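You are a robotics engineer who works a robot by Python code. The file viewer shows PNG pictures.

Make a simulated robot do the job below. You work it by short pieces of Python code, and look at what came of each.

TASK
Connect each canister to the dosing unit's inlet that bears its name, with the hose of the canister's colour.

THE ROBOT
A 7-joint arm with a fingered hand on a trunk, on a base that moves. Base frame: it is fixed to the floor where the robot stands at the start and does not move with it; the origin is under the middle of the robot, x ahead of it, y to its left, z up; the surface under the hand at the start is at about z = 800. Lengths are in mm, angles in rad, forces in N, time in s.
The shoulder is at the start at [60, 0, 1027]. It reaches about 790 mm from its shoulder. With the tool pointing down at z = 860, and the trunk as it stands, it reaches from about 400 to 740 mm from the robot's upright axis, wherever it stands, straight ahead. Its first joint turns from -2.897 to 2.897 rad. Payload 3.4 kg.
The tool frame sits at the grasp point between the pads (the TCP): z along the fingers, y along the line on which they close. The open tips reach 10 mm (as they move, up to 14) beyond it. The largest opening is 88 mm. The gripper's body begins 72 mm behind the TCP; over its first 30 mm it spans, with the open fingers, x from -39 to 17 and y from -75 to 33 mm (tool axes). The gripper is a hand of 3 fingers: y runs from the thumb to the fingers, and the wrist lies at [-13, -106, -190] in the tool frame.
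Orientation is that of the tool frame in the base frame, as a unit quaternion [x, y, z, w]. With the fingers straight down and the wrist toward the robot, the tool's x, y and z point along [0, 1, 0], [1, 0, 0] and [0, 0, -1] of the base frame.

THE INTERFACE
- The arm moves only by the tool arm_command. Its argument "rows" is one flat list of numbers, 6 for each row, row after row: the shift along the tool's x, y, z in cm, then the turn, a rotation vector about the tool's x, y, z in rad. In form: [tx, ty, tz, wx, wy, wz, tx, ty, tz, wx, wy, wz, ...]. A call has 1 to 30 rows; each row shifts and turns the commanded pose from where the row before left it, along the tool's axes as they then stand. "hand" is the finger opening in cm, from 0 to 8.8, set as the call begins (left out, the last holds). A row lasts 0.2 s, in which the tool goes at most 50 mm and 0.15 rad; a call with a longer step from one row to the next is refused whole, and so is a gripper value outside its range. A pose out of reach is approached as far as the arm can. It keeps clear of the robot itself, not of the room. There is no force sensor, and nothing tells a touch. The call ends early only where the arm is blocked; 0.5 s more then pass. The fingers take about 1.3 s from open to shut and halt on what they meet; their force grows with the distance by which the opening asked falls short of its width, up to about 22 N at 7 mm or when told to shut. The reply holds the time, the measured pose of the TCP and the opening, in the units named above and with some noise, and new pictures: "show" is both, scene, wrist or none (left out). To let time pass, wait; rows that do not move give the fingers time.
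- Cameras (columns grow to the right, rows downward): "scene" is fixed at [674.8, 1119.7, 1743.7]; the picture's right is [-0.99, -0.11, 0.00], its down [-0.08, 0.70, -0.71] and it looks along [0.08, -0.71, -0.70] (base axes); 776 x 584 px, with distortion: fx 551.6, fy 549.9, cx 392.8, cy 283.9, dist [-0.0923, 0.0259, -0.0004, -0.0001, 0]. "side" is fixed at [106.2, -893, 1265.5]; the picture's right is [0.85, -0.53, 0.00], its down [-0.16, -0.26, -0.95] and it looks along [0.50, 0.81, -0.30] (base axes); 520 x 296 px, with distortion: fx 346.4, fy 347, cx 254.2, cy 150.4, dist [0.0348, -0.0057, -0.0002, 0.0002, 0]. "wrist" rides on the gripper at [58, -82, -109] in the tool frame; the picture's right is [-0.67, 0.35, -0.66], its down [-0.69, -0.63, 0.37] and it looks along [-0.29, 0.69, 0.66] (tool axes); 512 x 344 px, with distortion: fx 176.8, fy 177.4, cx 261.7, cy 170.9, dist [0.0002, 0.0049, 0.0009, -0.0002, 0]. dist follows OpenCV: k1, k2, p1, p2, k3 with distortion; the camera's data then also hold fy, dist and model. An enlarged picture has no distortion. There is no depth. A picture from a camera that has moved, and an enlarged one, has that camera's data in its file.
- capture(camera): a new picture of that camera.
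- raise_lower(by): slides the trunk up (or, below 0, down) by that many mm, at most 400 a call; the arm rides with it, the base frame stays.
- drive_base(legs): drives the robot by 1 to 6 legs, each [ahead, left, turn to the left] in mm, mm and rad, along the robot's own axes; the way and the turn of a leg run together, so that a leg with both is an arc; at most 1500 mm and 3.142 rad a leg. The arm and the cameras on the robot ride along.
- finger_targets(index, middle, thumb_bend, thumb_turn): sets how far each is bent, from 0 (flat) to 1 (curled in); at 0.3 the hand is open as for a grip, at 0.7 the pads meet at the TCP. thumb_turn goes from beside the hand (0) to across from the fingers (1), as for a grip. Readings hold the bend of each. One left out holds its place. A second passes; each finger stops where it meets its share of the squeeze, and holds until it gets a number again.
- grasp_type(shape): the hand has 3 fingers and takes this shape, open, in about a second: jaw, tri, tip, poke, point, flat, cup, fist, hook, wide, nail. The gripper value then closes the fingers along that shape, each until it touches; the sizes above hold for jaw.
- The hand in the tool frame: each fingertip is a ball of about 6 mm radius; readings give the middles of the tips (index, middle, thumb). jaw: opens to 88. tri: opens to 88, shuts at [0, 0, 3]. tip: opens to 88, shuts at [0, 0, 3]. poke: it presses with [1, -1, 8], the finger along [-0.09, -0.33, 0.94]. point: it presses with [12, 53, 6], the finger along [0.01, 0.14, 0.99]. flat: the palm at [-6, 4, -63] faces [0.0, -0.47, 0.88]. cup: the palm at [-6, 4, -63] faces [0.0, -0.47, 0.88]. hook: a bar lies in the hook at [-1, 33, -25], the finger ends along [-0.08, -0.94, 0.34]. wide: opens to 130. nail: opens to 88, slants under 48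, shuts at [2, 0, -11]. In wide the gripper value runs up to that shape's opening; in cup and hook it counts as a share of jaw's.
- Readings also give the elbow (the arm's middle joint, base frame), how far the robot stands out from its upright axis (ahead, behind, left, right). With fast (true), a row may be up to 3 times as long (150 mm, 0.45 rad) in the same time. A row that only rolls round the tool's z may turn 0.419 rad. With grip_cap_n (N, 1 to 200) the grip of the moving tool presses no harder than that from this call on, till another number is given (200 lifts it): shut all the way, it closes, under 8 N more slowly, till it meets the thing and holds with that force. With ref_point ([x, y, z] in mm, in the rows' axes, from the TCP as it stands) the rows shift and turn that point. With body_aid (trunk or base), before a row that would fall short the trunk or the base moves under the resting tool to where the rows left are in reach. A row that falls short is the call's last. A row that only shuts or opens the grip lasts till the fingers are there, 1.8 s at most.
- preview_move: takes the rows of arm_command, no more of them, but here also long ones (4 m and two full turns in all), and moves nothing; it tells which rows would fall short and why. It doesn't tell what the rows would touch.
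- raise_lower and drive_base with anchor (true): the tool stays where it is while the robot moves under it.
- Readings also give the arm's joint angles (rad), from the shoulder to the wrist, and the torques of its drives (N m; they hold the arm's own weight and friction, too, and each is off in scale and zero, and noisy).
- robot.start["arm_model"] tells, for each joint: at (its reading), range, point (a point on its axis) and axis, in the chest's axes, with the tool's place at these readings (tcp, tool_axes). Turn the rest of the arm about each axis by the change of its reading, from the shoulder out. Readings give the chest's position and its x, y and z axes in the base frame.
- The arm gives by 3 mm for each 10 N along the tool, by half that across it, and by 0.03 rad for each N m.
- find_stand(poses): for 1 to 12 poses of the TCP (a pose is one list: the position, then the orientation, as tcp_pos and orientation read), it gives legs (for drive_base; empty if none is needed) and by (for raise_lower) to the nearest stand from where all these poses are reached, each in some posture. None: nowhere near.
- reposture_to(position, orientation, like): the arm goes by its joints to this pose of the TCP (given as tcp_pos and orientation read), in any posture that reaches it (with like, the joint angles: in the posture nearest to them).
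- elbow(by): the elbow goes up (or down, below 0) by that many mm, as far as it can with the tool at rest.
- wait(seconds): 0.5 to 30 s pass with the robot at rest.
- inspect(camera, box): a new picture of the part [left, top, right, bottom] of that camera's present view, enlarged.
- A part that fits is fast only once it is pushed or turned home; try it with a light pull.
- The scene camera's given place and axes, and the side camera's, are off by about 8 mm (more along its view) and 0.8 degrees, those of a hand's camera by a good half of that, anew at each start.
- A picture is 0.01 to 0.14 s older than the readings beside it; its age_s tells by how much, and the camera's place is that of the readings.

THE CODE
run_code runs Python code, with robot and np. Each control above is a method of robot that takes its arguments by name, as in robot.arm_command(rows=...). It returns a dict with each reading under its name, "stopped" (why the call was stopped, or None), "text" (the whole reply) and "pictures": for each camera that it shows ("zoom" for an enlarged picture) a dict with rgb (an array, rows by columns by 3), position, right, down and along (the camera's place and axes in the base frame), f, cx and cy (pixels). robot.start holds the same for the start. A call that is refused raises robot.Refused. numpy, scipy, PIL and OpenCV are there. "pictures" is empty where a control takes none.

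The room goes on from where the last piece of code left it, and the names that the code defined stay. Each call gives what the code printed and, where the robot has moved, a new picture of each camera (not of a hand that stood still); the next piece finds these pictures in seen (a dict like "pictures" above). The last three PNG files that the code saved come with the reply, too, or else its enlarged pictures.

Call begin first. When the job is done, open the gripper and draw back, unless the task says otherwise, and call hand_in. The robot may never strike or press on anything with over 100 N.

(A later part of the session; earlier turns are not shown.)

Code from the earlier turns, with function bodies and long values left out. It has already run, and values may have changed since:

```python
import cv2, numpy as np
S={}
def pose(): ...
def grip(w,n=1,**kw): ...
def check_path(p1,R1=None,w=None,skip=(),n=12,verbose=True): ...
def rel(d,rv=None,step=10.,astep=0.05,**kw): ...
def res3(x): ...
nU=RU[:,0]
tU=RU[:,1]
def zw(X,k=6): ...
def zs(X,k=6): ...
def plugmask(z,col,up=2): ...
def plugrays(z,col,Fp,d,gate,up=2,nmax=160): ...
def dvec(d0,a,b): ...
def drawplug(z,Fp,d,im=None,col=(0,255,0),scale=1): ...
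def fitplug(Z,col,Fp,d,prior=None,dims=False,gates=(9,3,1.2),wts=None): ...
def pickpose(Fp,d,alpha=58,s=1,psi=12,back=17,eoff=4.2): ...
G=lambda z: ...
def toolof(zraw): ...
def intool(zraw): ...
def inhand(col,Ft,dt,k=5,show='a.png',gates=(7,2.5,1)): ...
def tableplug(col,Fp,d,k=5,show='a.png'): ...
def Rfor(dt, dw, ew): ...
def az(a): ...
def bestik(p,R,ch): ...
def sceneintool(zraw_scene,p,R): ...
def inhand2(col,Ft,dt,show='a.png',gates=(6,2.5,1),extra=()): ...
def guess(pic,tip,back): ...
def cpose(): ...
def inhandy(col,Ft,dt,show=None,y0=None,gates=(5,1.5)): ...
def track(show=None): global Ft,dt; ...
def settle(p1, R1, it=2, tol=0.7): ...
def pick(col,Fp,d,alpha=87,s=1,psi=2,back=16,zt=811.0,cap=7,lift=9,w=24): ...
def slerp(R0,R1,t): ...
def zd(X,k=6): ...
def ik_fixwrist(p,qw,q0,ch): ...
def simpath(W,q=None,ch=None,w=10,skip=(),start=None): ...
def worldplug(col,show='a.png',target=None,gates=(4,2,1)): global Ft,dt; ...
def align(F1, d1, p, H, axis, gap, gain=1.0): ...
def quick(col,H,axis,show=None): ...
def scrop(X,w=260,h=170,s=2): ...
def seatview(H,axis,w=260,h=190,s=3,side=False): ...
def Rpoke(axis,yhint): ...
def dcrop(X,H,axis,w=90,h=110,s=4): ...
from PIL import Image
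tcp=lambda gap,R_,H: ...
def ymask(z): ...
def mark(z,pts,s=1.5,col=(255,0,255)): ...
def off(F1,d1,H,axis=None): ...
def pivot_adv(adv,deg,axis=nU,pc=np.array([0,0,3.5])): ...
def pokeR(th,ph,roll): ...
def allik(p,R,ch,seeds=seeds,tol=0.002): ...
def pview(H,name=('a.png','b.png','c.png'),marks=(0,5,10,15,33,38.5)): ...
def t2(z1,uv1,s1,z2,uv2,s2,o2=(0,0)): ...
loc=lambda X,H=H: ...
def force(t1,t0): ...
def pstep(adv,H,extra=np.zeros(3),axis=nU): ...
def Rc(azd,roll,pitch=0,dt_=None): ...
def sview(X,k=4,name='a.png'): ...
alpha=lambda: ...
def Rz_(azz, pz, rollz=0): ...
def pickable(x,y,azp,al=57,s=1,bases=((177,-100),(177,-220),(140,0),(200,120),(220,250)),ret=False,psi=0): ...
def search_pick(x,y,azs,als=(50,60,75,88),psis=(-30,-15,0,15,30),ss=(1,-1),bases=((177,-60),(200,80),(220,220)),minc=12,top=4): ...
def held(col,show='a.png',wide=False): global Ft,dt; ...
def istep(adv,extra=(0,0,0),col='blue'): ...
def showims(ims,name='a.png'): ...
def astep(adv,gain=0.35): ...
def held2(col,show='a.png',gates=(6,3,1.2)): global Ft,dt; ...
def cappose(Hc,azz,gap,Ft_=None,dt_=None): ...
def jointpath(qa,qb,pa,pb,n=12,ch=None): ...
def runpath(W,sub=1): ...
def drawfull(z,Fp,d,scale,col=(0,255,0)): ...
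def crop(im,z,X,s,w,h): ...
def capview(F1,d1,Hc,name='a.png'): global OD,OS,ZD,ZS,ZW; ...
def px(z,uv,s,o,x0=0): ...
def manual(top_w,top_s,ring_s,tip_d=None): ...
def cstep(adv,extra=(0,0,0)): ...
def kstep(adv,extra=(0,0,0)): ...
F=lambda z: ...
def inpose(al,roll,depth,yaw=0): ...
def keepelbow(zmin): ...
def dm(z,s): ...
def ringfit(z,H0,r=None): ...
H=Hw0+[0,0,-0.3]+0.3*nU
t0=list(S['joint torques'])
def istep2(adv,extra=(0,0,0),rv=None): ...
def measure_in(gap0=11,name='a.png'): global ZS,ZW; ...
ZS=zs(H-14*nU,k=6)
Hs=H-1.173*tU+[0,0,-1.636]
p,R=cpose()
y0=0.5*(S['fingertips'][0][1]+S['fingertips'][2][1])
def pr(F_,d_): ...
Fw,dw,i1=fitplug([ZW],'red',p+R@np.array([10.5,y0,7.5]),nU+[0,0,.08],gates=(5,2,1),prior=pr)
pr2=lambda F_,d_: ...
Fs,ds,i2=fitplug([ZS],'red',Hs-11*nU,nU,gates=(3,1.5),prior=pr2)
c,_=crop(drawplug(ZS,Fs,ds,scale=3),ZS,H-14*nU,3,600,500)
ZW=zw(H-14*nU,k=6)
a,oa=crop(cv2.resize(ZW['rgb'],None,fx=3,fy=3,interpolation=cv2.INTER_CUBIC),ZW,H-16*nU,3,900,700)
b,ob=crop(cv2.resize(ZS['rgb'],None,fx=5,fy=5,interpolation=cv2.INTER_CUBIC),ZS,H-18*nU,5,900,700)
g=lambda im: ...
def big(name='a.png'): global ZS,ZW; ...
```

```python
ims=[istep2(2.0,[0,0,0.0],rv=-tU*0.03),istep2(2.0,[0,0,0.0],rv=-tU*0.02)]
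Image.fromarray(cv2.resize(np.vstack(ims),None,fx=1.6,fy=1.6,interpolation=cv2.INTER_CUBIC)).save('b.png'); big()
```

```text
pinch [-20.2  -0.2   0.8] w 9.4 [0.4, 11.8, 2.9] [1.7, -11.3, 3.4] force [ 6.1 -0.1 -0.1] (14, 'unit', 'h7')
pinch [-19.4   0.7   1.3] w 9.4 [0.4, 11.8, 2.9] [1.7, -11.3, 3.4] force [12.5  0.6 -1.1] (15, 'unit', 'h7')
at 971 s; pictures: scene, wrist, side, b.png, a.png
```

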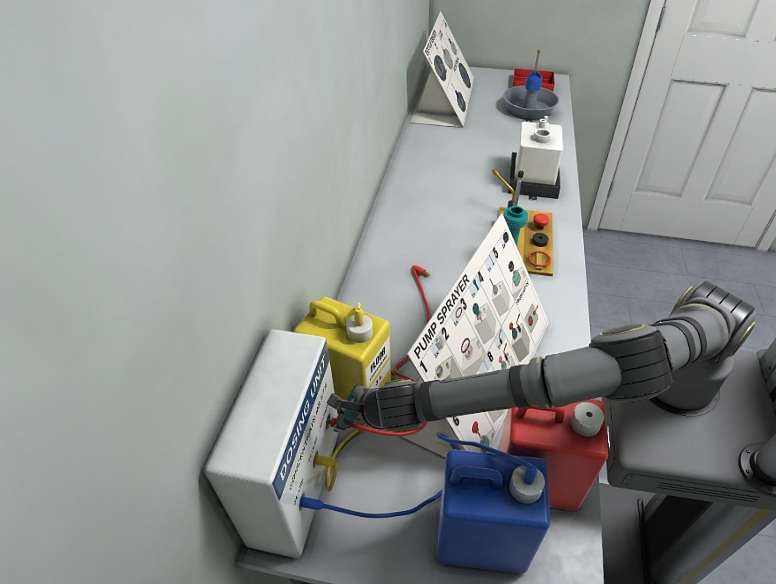

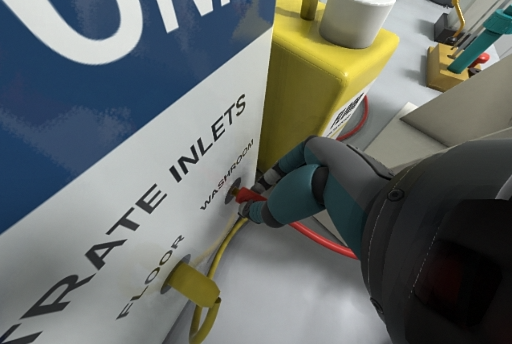

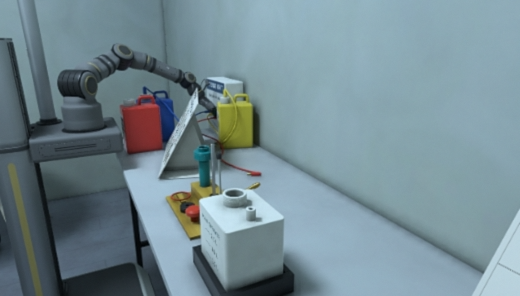

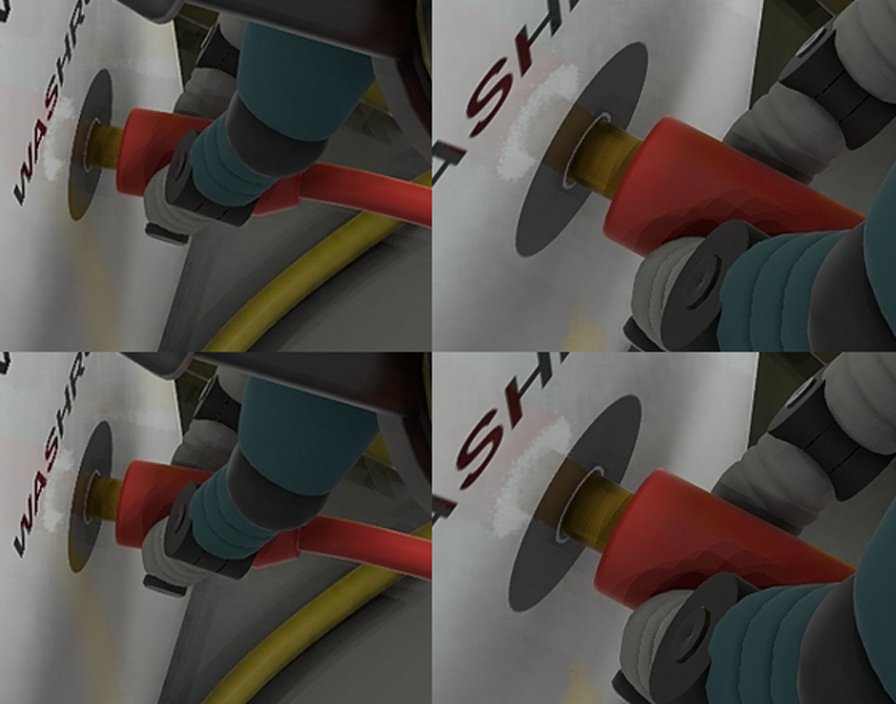

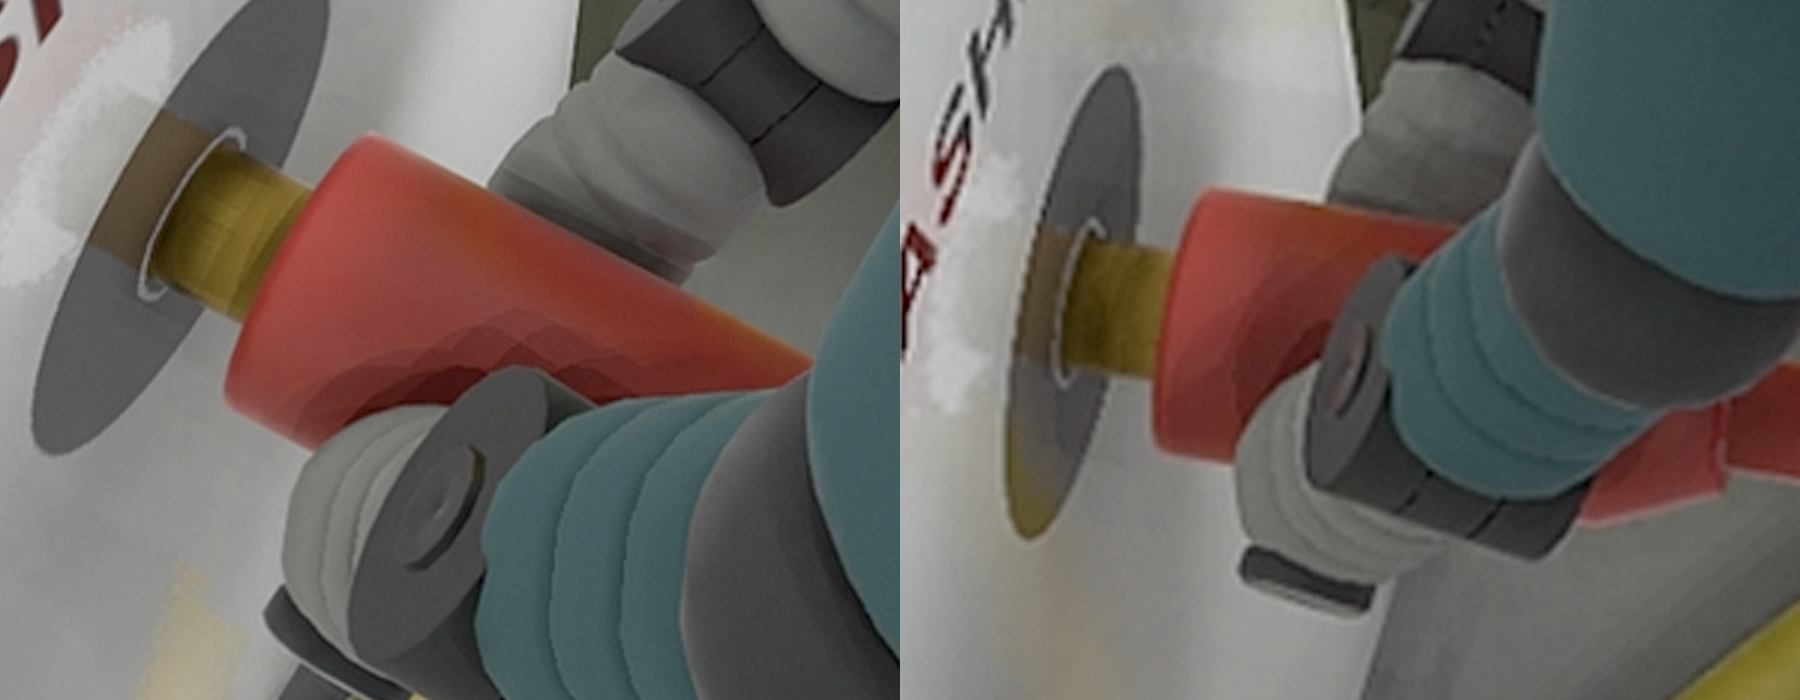

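```python
ims=[istep2(1.5,[0,0,0.0])]
big()
```

```text
pinch [-17.9  -0.7   1.8] w 9.5 [0.4, 11.8, 2.9] [-0.1, -11.5, 3.1] force [14.7 -0.1 -2. ] (14, 'unit', 'h7')
at 972 s; pictures: scene, wrist, side, a.png
```

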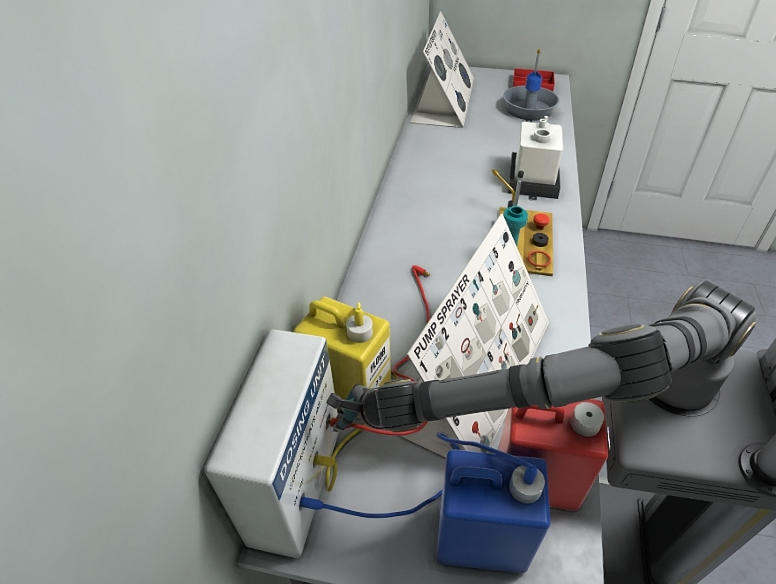

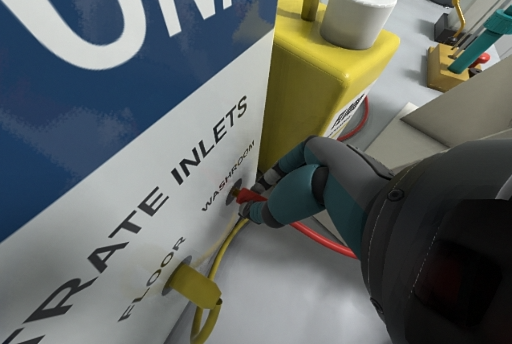

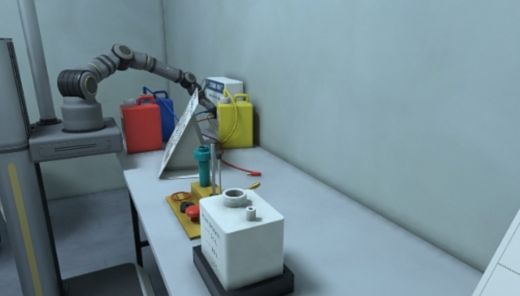

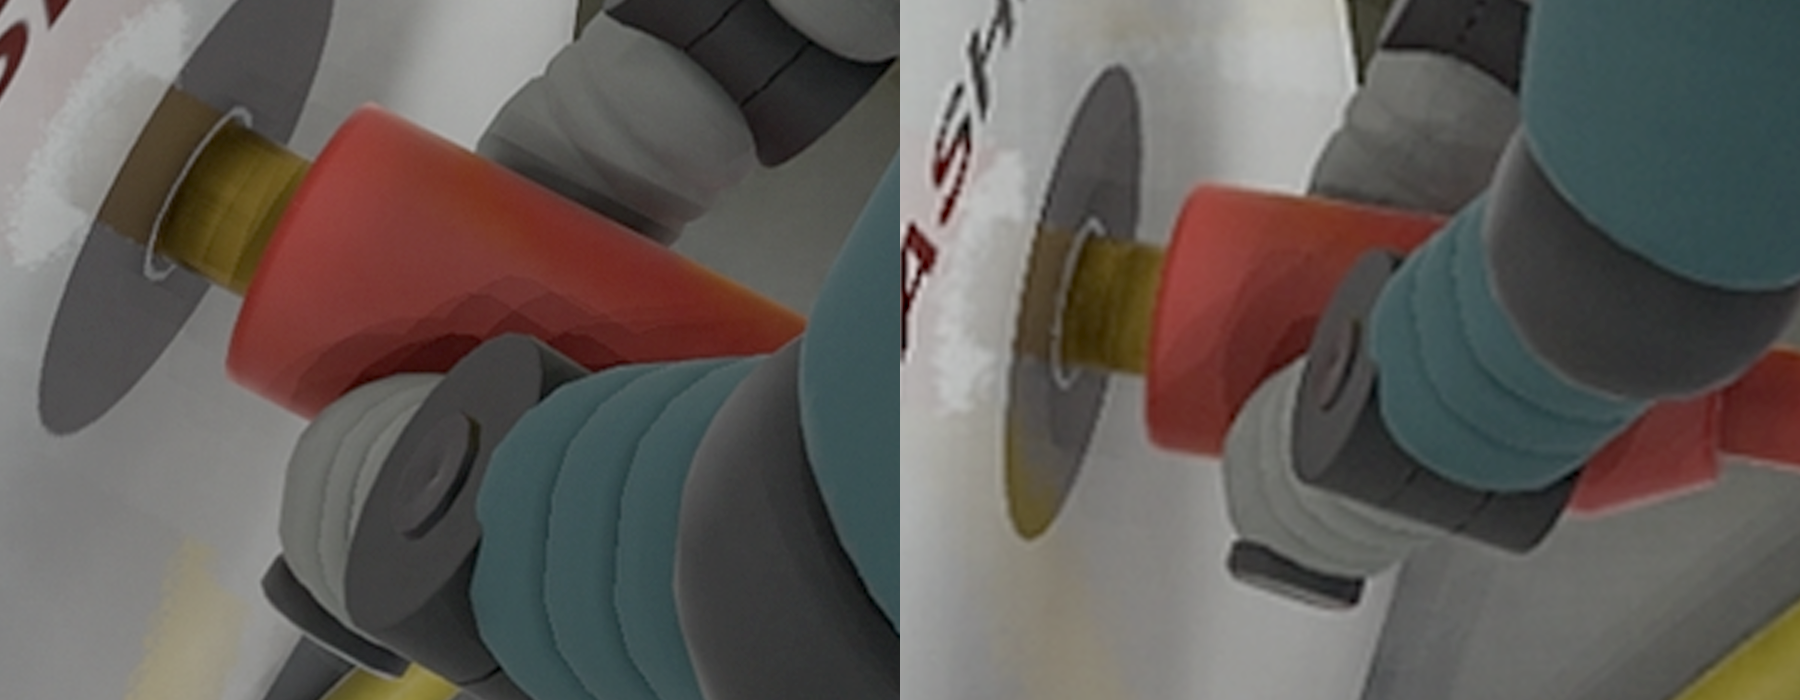

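```python
istep2(-3.0,[0,0,-0.3])
grip(21,n=3,grip_cap_n=10); print(S['width'],S['fingertips'])
im1=istep2(0)
p,R=cpose(); pc=p+R@np.array([0,0.5*(S['fingertips'][0][1]+S['fingertips'][2][1]),3.5])
tgt=H-47*nU+[0,0,0.3]-0.3*tU
print(check_path(pose()[0]+tgt-pc,None,w=21))
big()
```

```text
pinch [-19.5  -0.2   1.3] w 9.5 [0.4, 11.8, 2.9] [0.6, -11.8, 2.5] force [5.  0.2 1.2] (16, 'unit', 'h7')
18.7 [[-0.5, 17.1, 4.0], [-7.0, -2.7, -40.4], [0.9, -16.8, 3.4]]
pinch [-18.  -0.   2.] w 18.7 [-0.5, 17.1, 4.0] [0.9, -16.8, 3.4] force [ 0.6  0.1 -0.2] (15, 'unit', 'h7')
path clearance (7, 'unit', 'f0', np.float64(0.08)) ik 0.0001 [-1.02  1.09 -0.85  1.37  0.16  0.66  2.24]
(7, np.float64(7.289142983237499e-05))
at 975 s; pictures: scene, wrist, side, a.png
```

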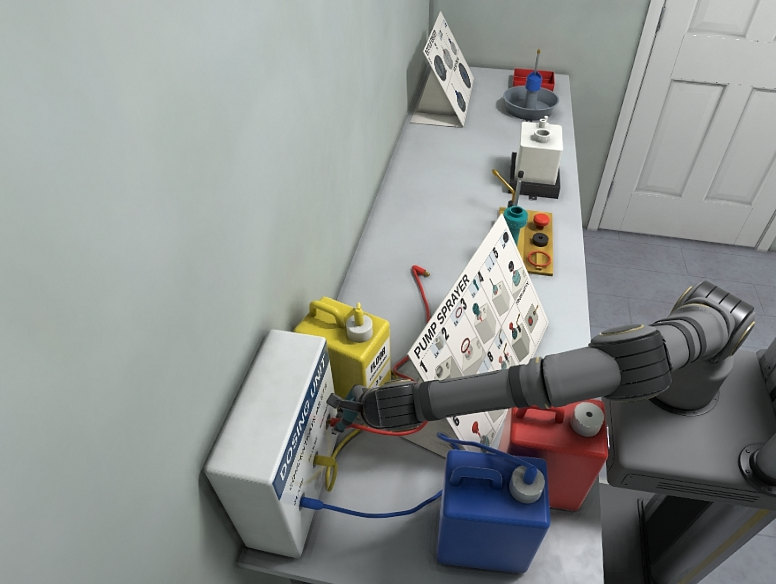

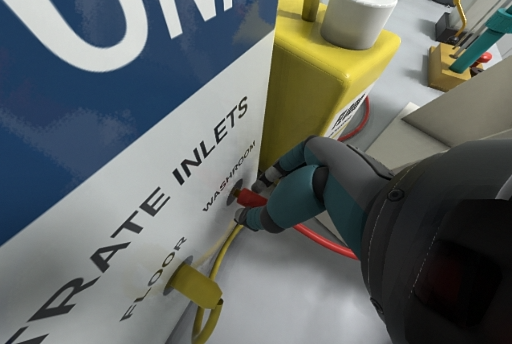

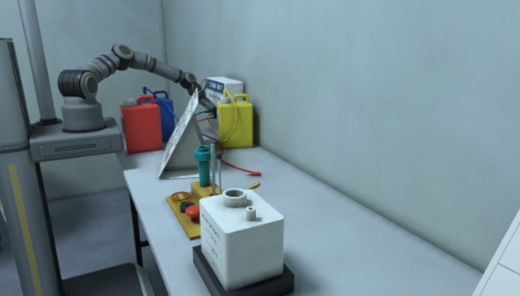

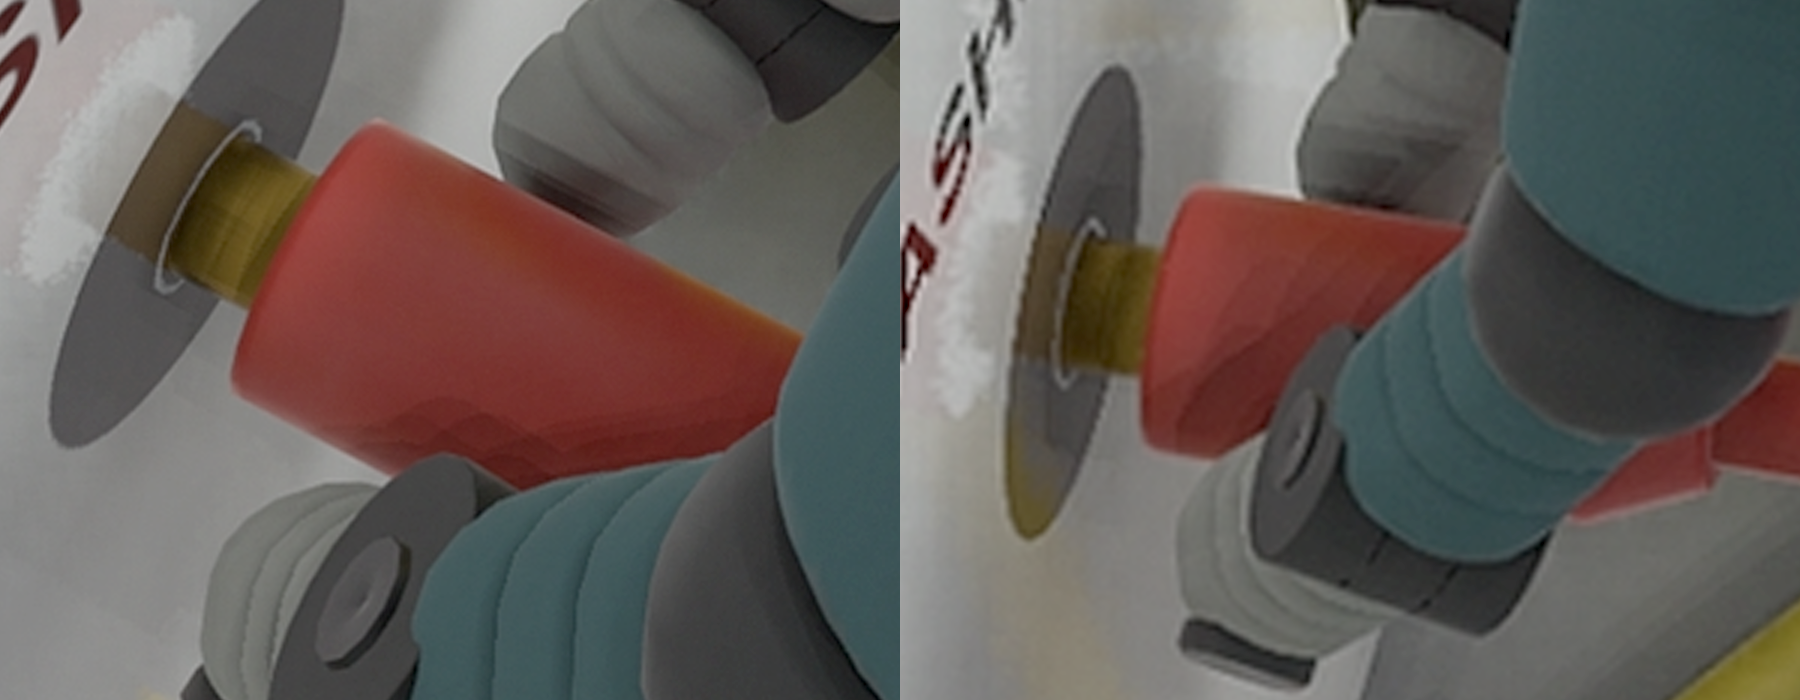

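```python
rel(-28.0*nU+[0,0,-1.2],step=4); im1=istep2(0)
a=zs(H-35*nU)['rgb'][150:450,200:600]; b=zw(H-35*nU,k=4)['rgb'][20:320,60:460]
grip(0,n=4,grip_cap_n=10); im2=istep2(0)
c=zs(H-35*nU)['rgb'][150:450,200:600]; e=zw(H-35*nU,k=4)['rgb'][20:320,60:460]
Image.fromarray(cv2.resize(np.vstack([np.hstack([a,b]),np.hstack([c,e])]),None,fx=1.6,fy=1.6,interpolation=cv2.INTER_CUBIC)).save('a.png')
```

```text
pinch [-45.2   0.3  -0. ] w 18.7 [-0.5, 17.1, 4.0] [0.9, -16.8, 3.4] force [ 0.8 -0.2 -0.6] (34, 'sign', 'h3')
pinch [-45.6   1.4   0.4] w 0.0 [1.2, 6.7, 3.4] [0.4, -8.8, 4.3] force [ 2.8  0.4 -1.5] (33, 'signback', 'h1')
at 980 s; pictures: scene, wrist, side, a.png
```

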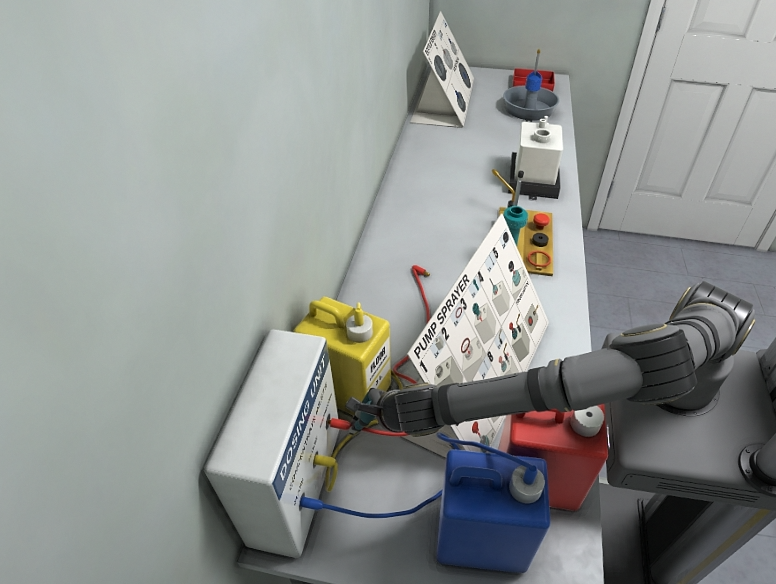

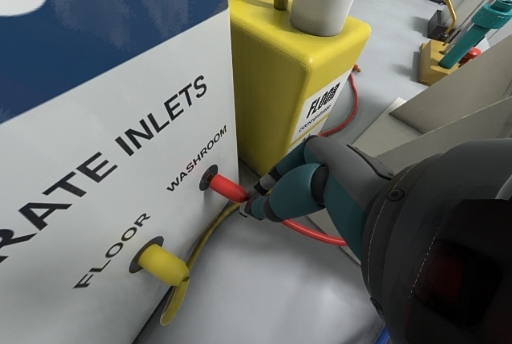

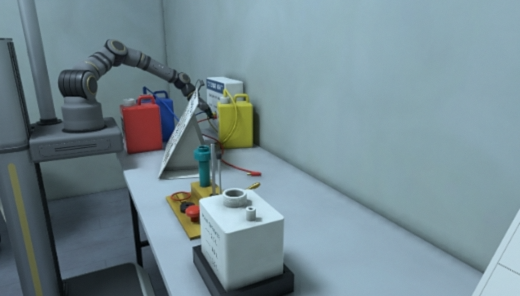

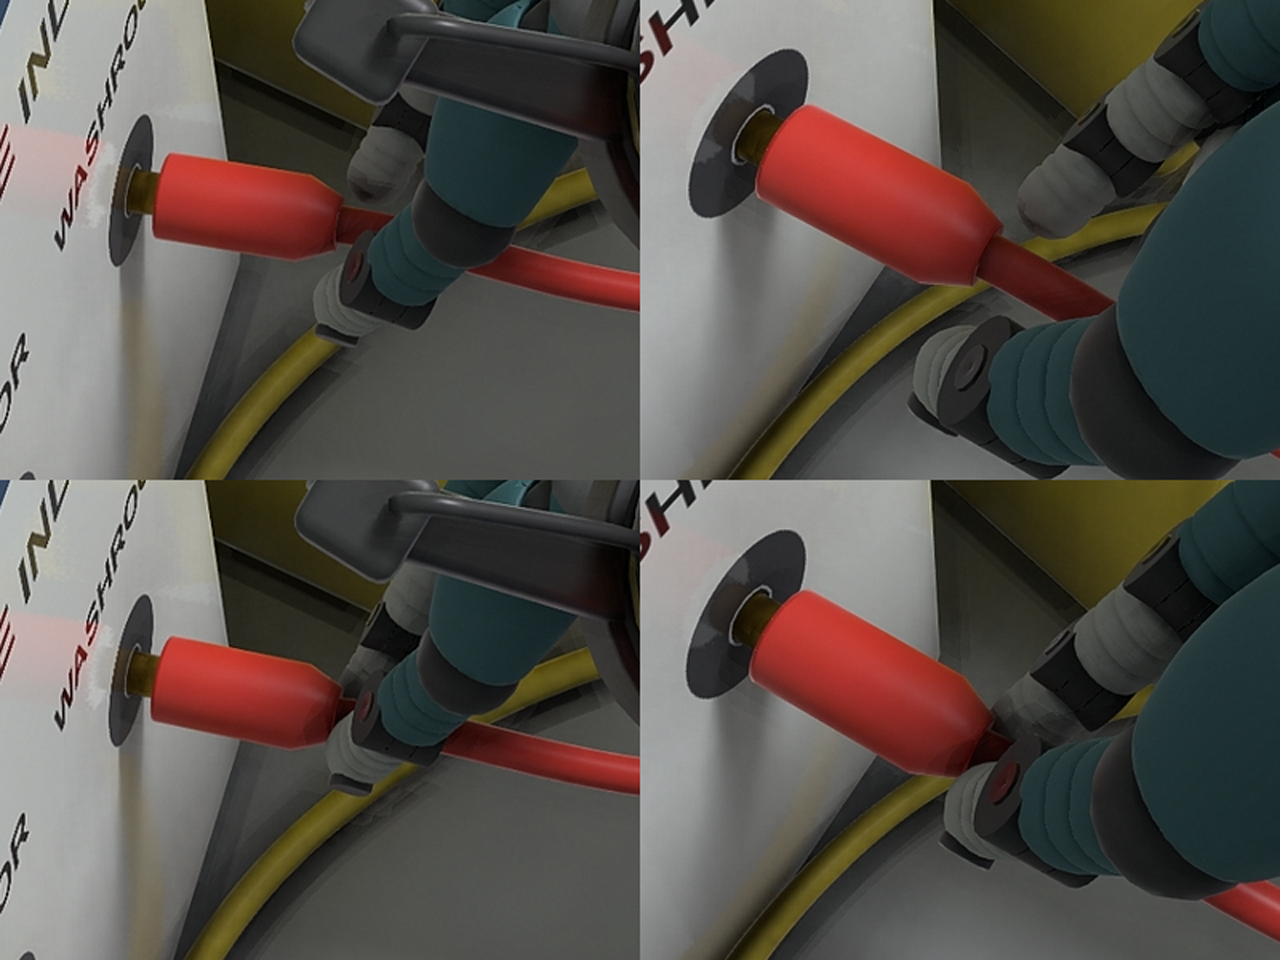

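```python
def astep2(adv,gain=0.3):
    f,_=force(S['joint torques'],t0); ex=-np.clip(gain*(f@tU),-1.0,1.0)*tU+[0,0,-np.clip(gain*f[2],-1.0,1.0)]
    istep2(adv,ex if False else ex)
    return np.hstack([zs(H-25*nU)['rgb'][190:400,240:560],zw(H-22*nU,k=4)['rgb'][60:270,110:420]])
ims=[]
for i in range(4):
    ims.append(astep2(2.0))
    if force(S['joint torques'],t0)[0]@nU>26: break
Image.fromarray(cv2.resize(np.vstack(ims),None,fx=1.4,fy=1.4,interpolation=cv2.INTER_CUBIC)).save('a.png')
```

```text
pinch [-45.4   1.9   0.9] w 0.0 [1.2, 6.7, 3.4] [0.6, -8.9, 3.0] force [ 7.5  0.8 -1.6] (34, 'sign', 'h3')
pinch [-45.6   1.    0.5] w 0.0 [1.9, 6.1, 4.0] [-0.1, -10.2, 4.0] force [14.1  0.8 -3.4] (33, 'sign', 'h3')
pinch [-44.5   1.9   1.8] w 0.0 [1.9, 5.2, 4.0] [0.2, -11.2, 4.2] force [16.3  1.8 -2.2] (33, 'sign', 'h3')
pinch [-44.3  -0.2   2. ] w 0.0 [1.9, 5.2, 4.0] [0.2, -11.2, 4.2] force [22.   2.3 -3.8] (32, 'sign', 'h3')
at 983 s; pictures: scene, wrist, side, a.png
```

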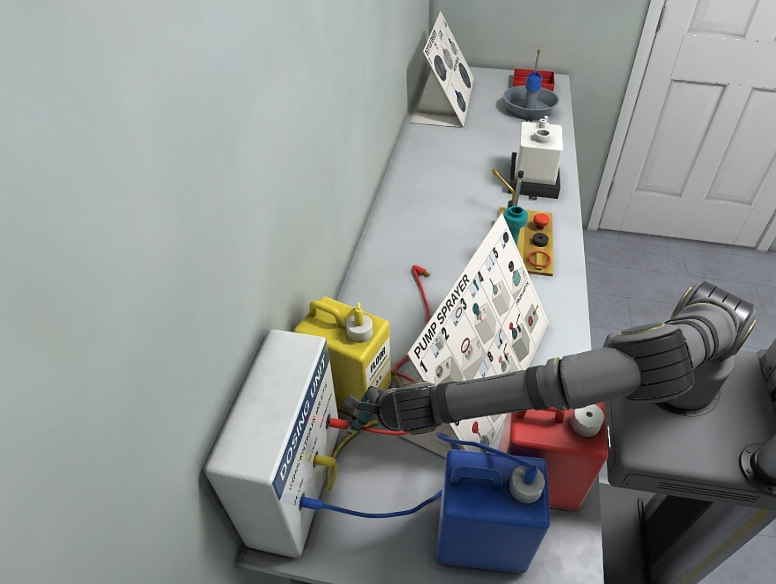

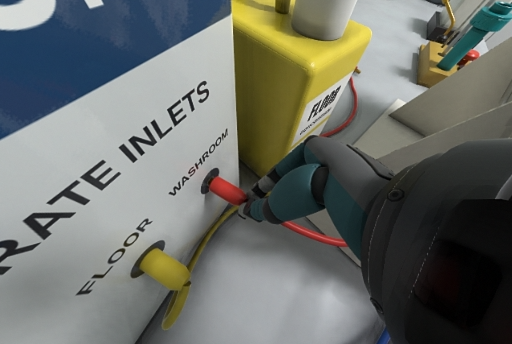

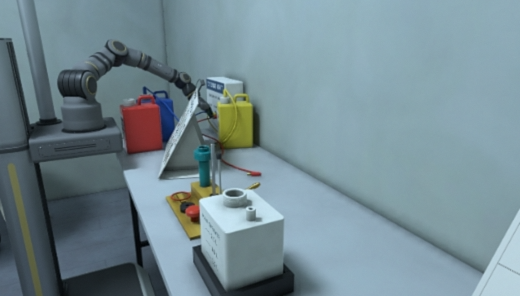

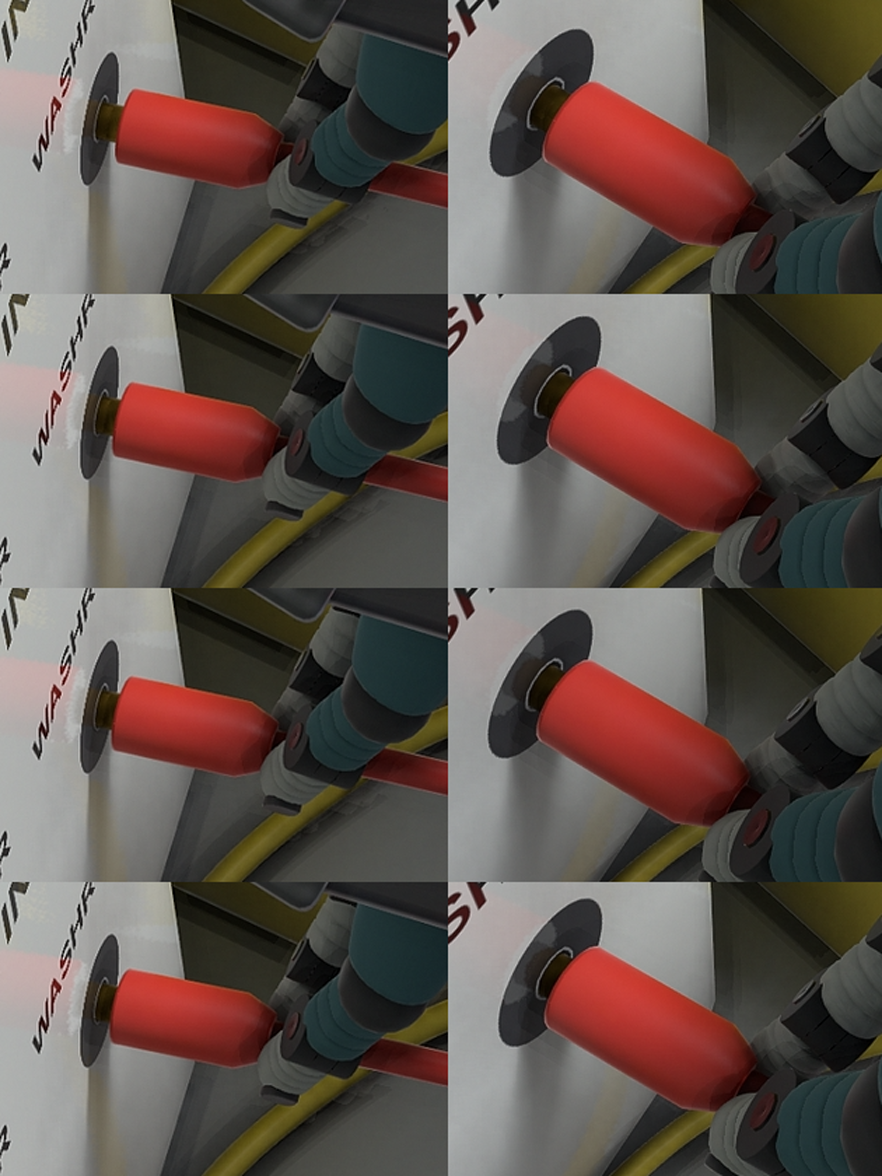

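```python
ims=[]
for adv in (0,0.5,1.5,1.5):
    ims.append(astep2(adv,gain=0.35))
    if force(S['joint torques'],t0)[0]@nU>30: break
Image.fromarray(cv2.resize(np.vstack(ims),None,fx=1.4,fy=1.4,interpolation=cv2.INTER_CUBIC)).save('a.png')
```

```text
pinch [-43.3   0.4   3.8] w 0.0 [1.9, 5.2, 4.0] [0.2, -11.2, 4.2] force [19.3  0.9 -1. ] (32, 'sign', 'h3')
pinch [-43.2   0.3   3.8] w 0.0 [1.9, 5.2, 4.0] [0.2, -11.2, 4.2] force [20.   1.4 -1.6] (32, 'sign', 'h3')
pinch [-42.1  -0.2   4.4] w 0.0 [1.9, 5.2, 4.0] [-1.5, -10.0, 3.8] force [22.4  1.1 -3. ] (31, 'yellow', 'h0')
pinch [-39.3  -1.7   4.7] w 0.0 [1.9, 5.2, 4.0] [-3.2, -10.5, 4.5] force [23.5  1.6 -3.3] (28, 'yellow', 'h0')
at 985 s; pictures: scene, wrist, side, a.png
```

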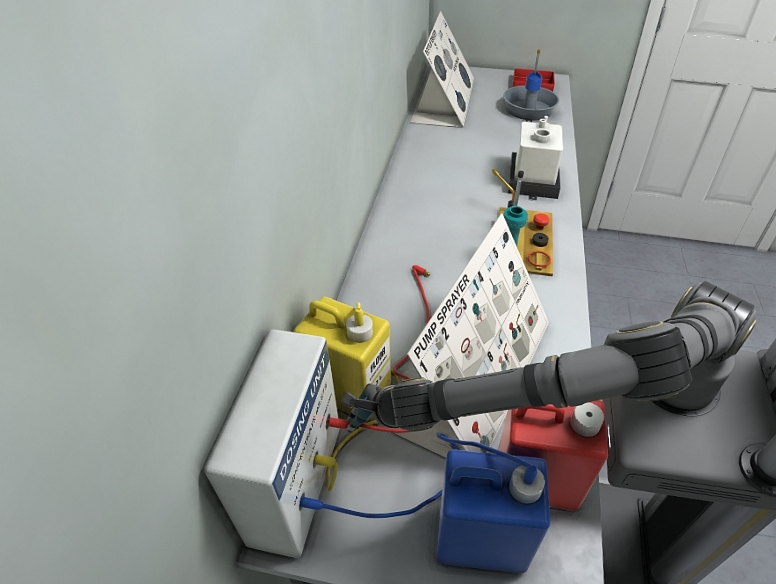

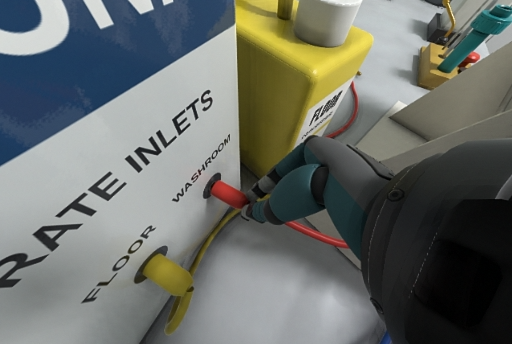

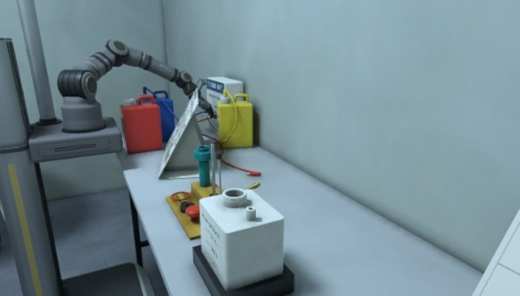

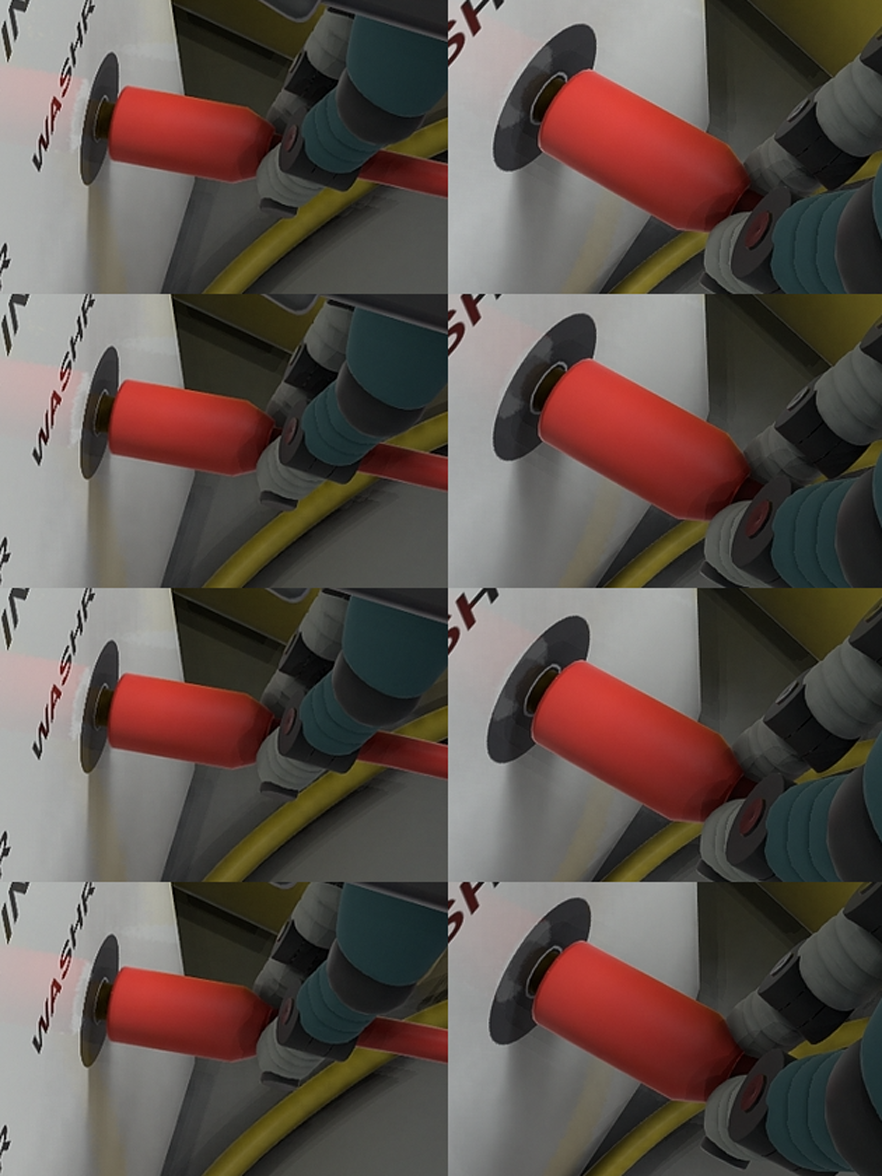

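```python
ZW=zw(H-20*nU,k=5); ZS=zs(H-20*nU,k=6)
Fs,ds,i2=fitplug([ZS],'red',Hs-3*nU,nU,gates=(2,1),prior=pr2); print('scene only',loc(Fs,Hs),'dir lat %.3f up %.3f'%(ds@tU,ds[2]),i2)
p,R=cpose(); xw=ringfit(ZW,H); print(xw)
a,_=crop(cv2.resize(ZW['rgb'],None,fx=2.5,fy=2.5,interpolation=cv2.INTER_CUBIC),ZW,H-22*nU,2.5,900,700); b,_=crop(drawplug(ZS,Hs-3*nU,nU,scale=4),ZS,H-22*nU,4,900,700)
Image.fromarray(np.uint8(255*(np.hstack([a,b])/255.)**0.7)).save('a.png')
```

```text
scene only [-4.7  0.2  0.6] dir lat -0.053 up -0.126 {'n': [124], 'med': [0.16]}
(array([-0.209,  2.319, 13.805]), 75, np.float64(0.09629829037775295))
at 986 s; pictures: a.png
```

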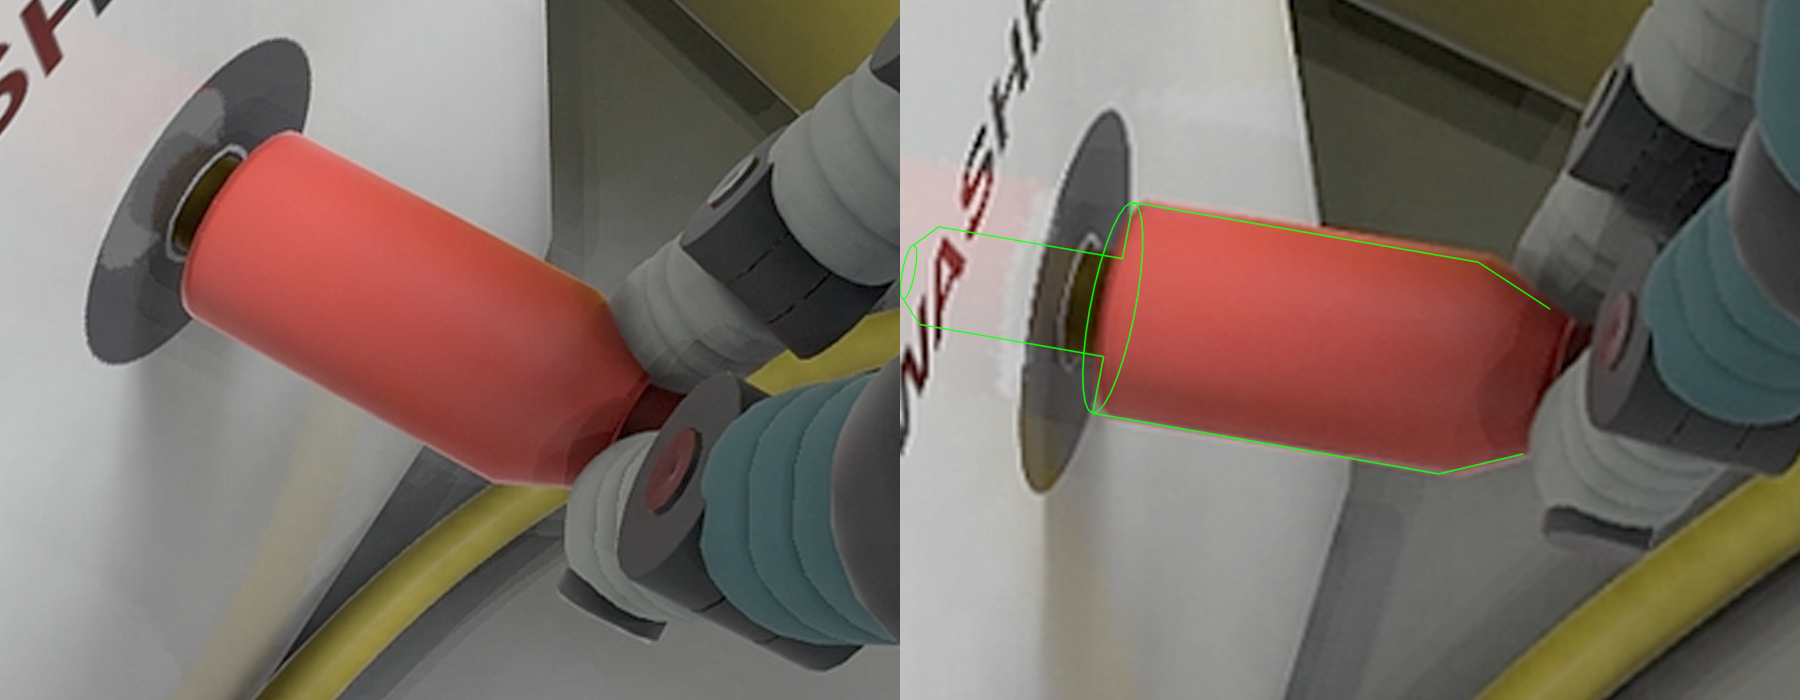

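```python
istep2(-7.0,[0,0,-1.0]); grip(16,n=2,grip_cap_n=10)
istep2(-3.0); p,R=cpose(); pc=p+R@np.array([0,0.5*(S['fingertips'][0][1]+S['fingertips'][2][1]),3.5])
tgt=H-45*nU+[0,0,0.3]+0.3*tU; rel(tgt-pc,step=2); istep2(0); 
grip(0,n=4,grip_cap_n=18); istep2(0)
ZW=zw(H-20*nU,k=5); ZS=zs(H-20*nU,k=6)
a,_=crop(cv2.resize(ZW['rgb'],None,fx=2.5,fy=2.5,interpolation=cv2.INTER_CUBIC),ZW,H-22*nU,2.5,900,700); b,_=crop(drawplug(ZS,Hs-4*nU,nU,scale=4),ZS,H-22*nU,4,900,700)
Image.fromarray(np.uint8(255*(np.hstack([a,b])/255.)**0.7)).save('a.png')
```

```text
pinch [-41.9  -2.4   5.6] w 0.0 [1.9, 5.2, 4.0] [-3.0, -10.3, 3.0] force [ 2.4  1.7 -0.1] (30, 'sign', 'h3')
pinch [-45.1  -2.2   3.9] w 17.5 [-0.2, 14.2, 3.4] [0.2, -14.9, 3.0] force [-0.3 -0.3  0.3] (31, 'sign', 'h3')
pinch [-44.6   0.9   0.3] w 17.5 [-0.2, 14.2, 3.4] [0.2, -14.9, 3.0] force [ 1.  -0.3 -0.8] (34, 'sign', 'h3')
pinch [-45.8   1.1   1. ] w 0.1 [2.3, 7.1, 3.9] [1.1, -9.3, 4.2] force [ 4.   0.8 -0.8] (33, 'sign', 'h3')
at 993 s; pictures: scene, wrist, side, a.png
```

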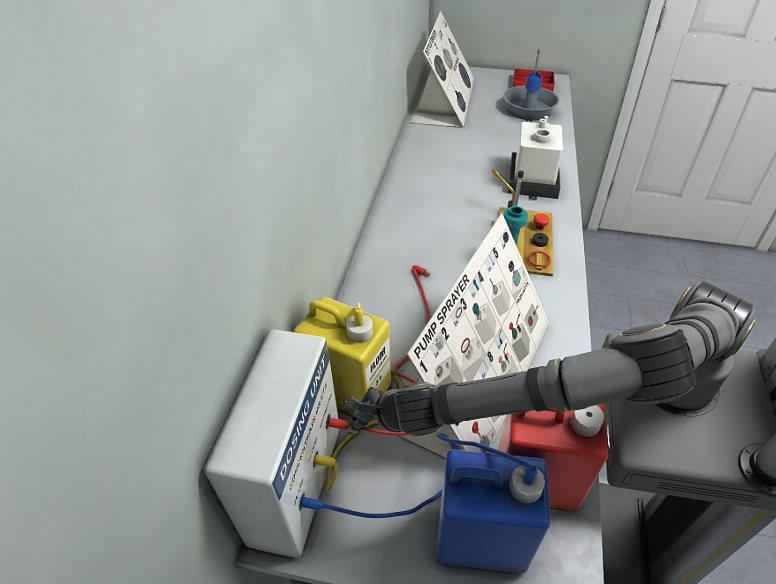

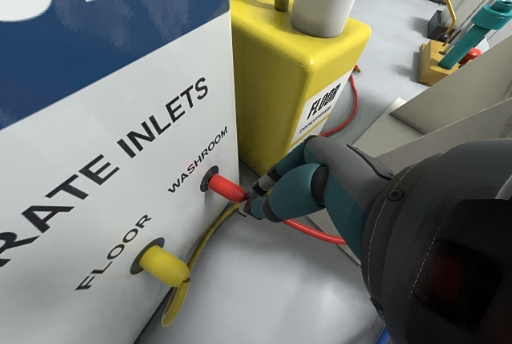

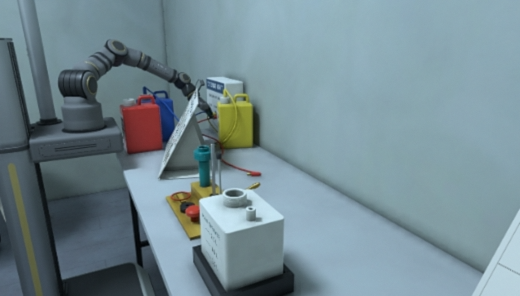

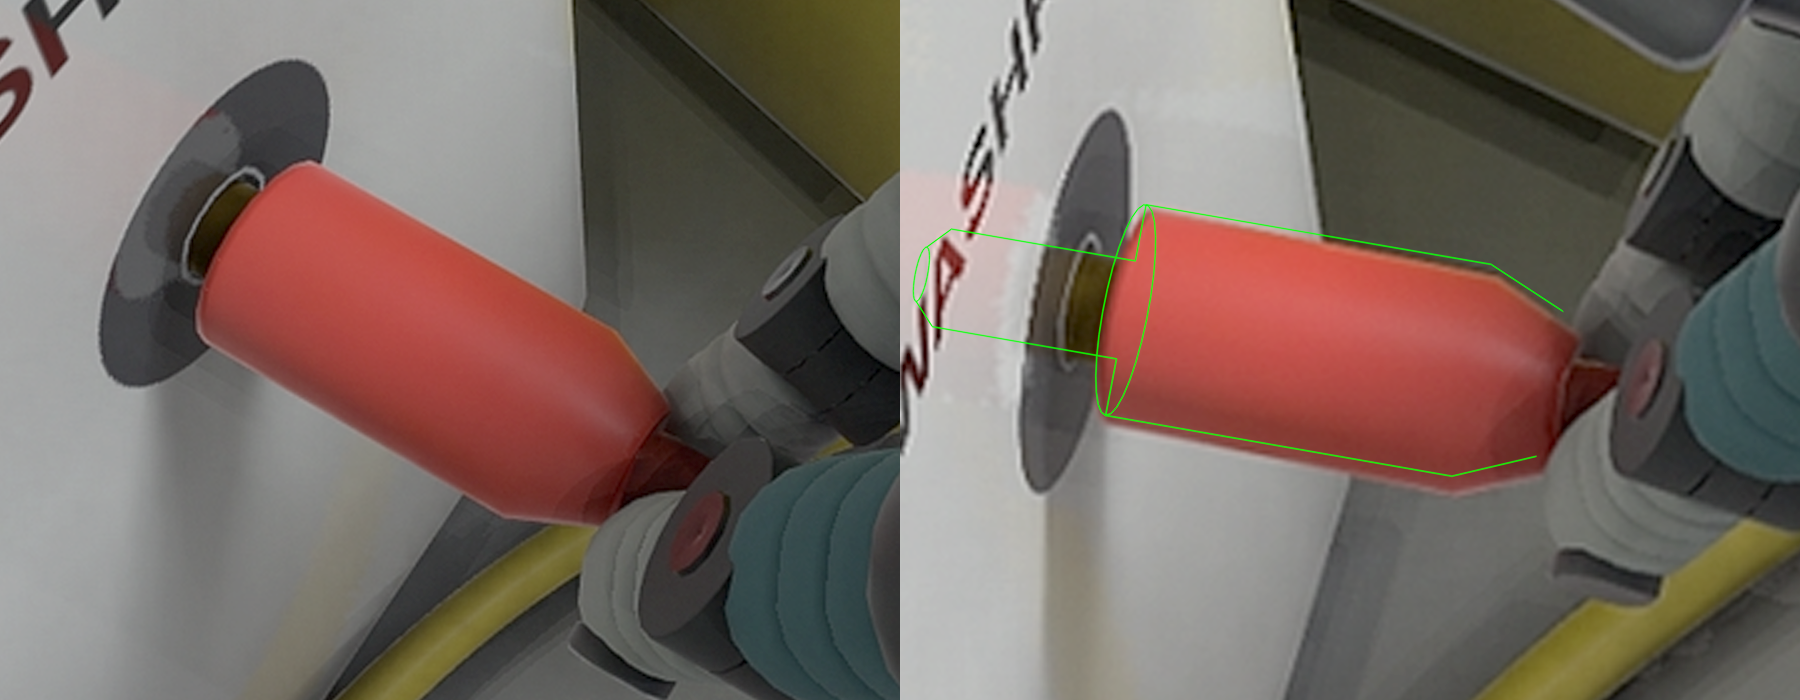

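```python
def pushview():
    global ZS
    ZS=zs(H-20*nU,k=6)
    # image-plane alignment and gap from the scene camera: direction free only across the view ray
    ray_=(H-20*nU-np.array(ZS['position'])); ray_/=np.linalg.norm(ray_); e_=ray_-nU*(ray_@nU); e_/=np.linalg.norm(e_)
    Fs,ds,i2=fitplug([ZS],'red',Hs-3*nU,nU,gates=(4,2,1),prior=lambda F_,d_:pr2(F_,d_)+[(d_@e_)*400])
    c_=np.cross(e_,nU); print('   gap %.1f  cross tilt %.3f'%(-(Fs-Hs)@nU,ds@c_),np.round([c_@tU,c_[2]],2),i2)
    return crop(drawplug(ZS,Hs+nU*((Fs-Hs)@nU),nU,scale=2.5),ZS,H-22*nU,2.5,600,300)[0]
ims=[]
for adv,ex in ((2,-1.0*tU+[0,0,.6]),(2,-0.2*tU+[0,0,.5]),(2,[0,0,.4])):
    istep2(adv,ex); ims.append(pushview())
Image.fromarray(np.vstack(ims)).save('a.png')
```

```text
pinch [-44.4  -0.5   0.7] w 0.1 [1.0, 6.3, 4.0] [-0.6, -7.4, 3.6] force [ 8.7  0.2 -2.2] (33, 'sign', 'h3')
   gap 5.0  cross tilt 0.019 [-0.86  0.5 ] {'n': [143], 'med': [0.2]}
pinch [-44.1  -1.1   1. ] w 0.1 [1.0, 6.3, 4.0] [-0.6, -7.4, 3.6] force [13.3  0.2 -2.8] (32, 'sign', 'h3')
   gap 4.7  cross tilt 0.010 [-0.86  0.5 ] {'n': [144], 'med': [0.19]}
pinch [-43.7  -2.5   1.7] w 0.1 [1.3, 7.2, 3.6] [-0.6, -7.4, 3.6] force [17.6  0.4 -1.7] (32, 'sign', 'h3')
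   gap 4.1  cross tilt -0.011 [-0.86  0.5 ] {'n': [134], 'med': [0.22]}
at 996 s; pictures: scene, wrist, side, a.png
```

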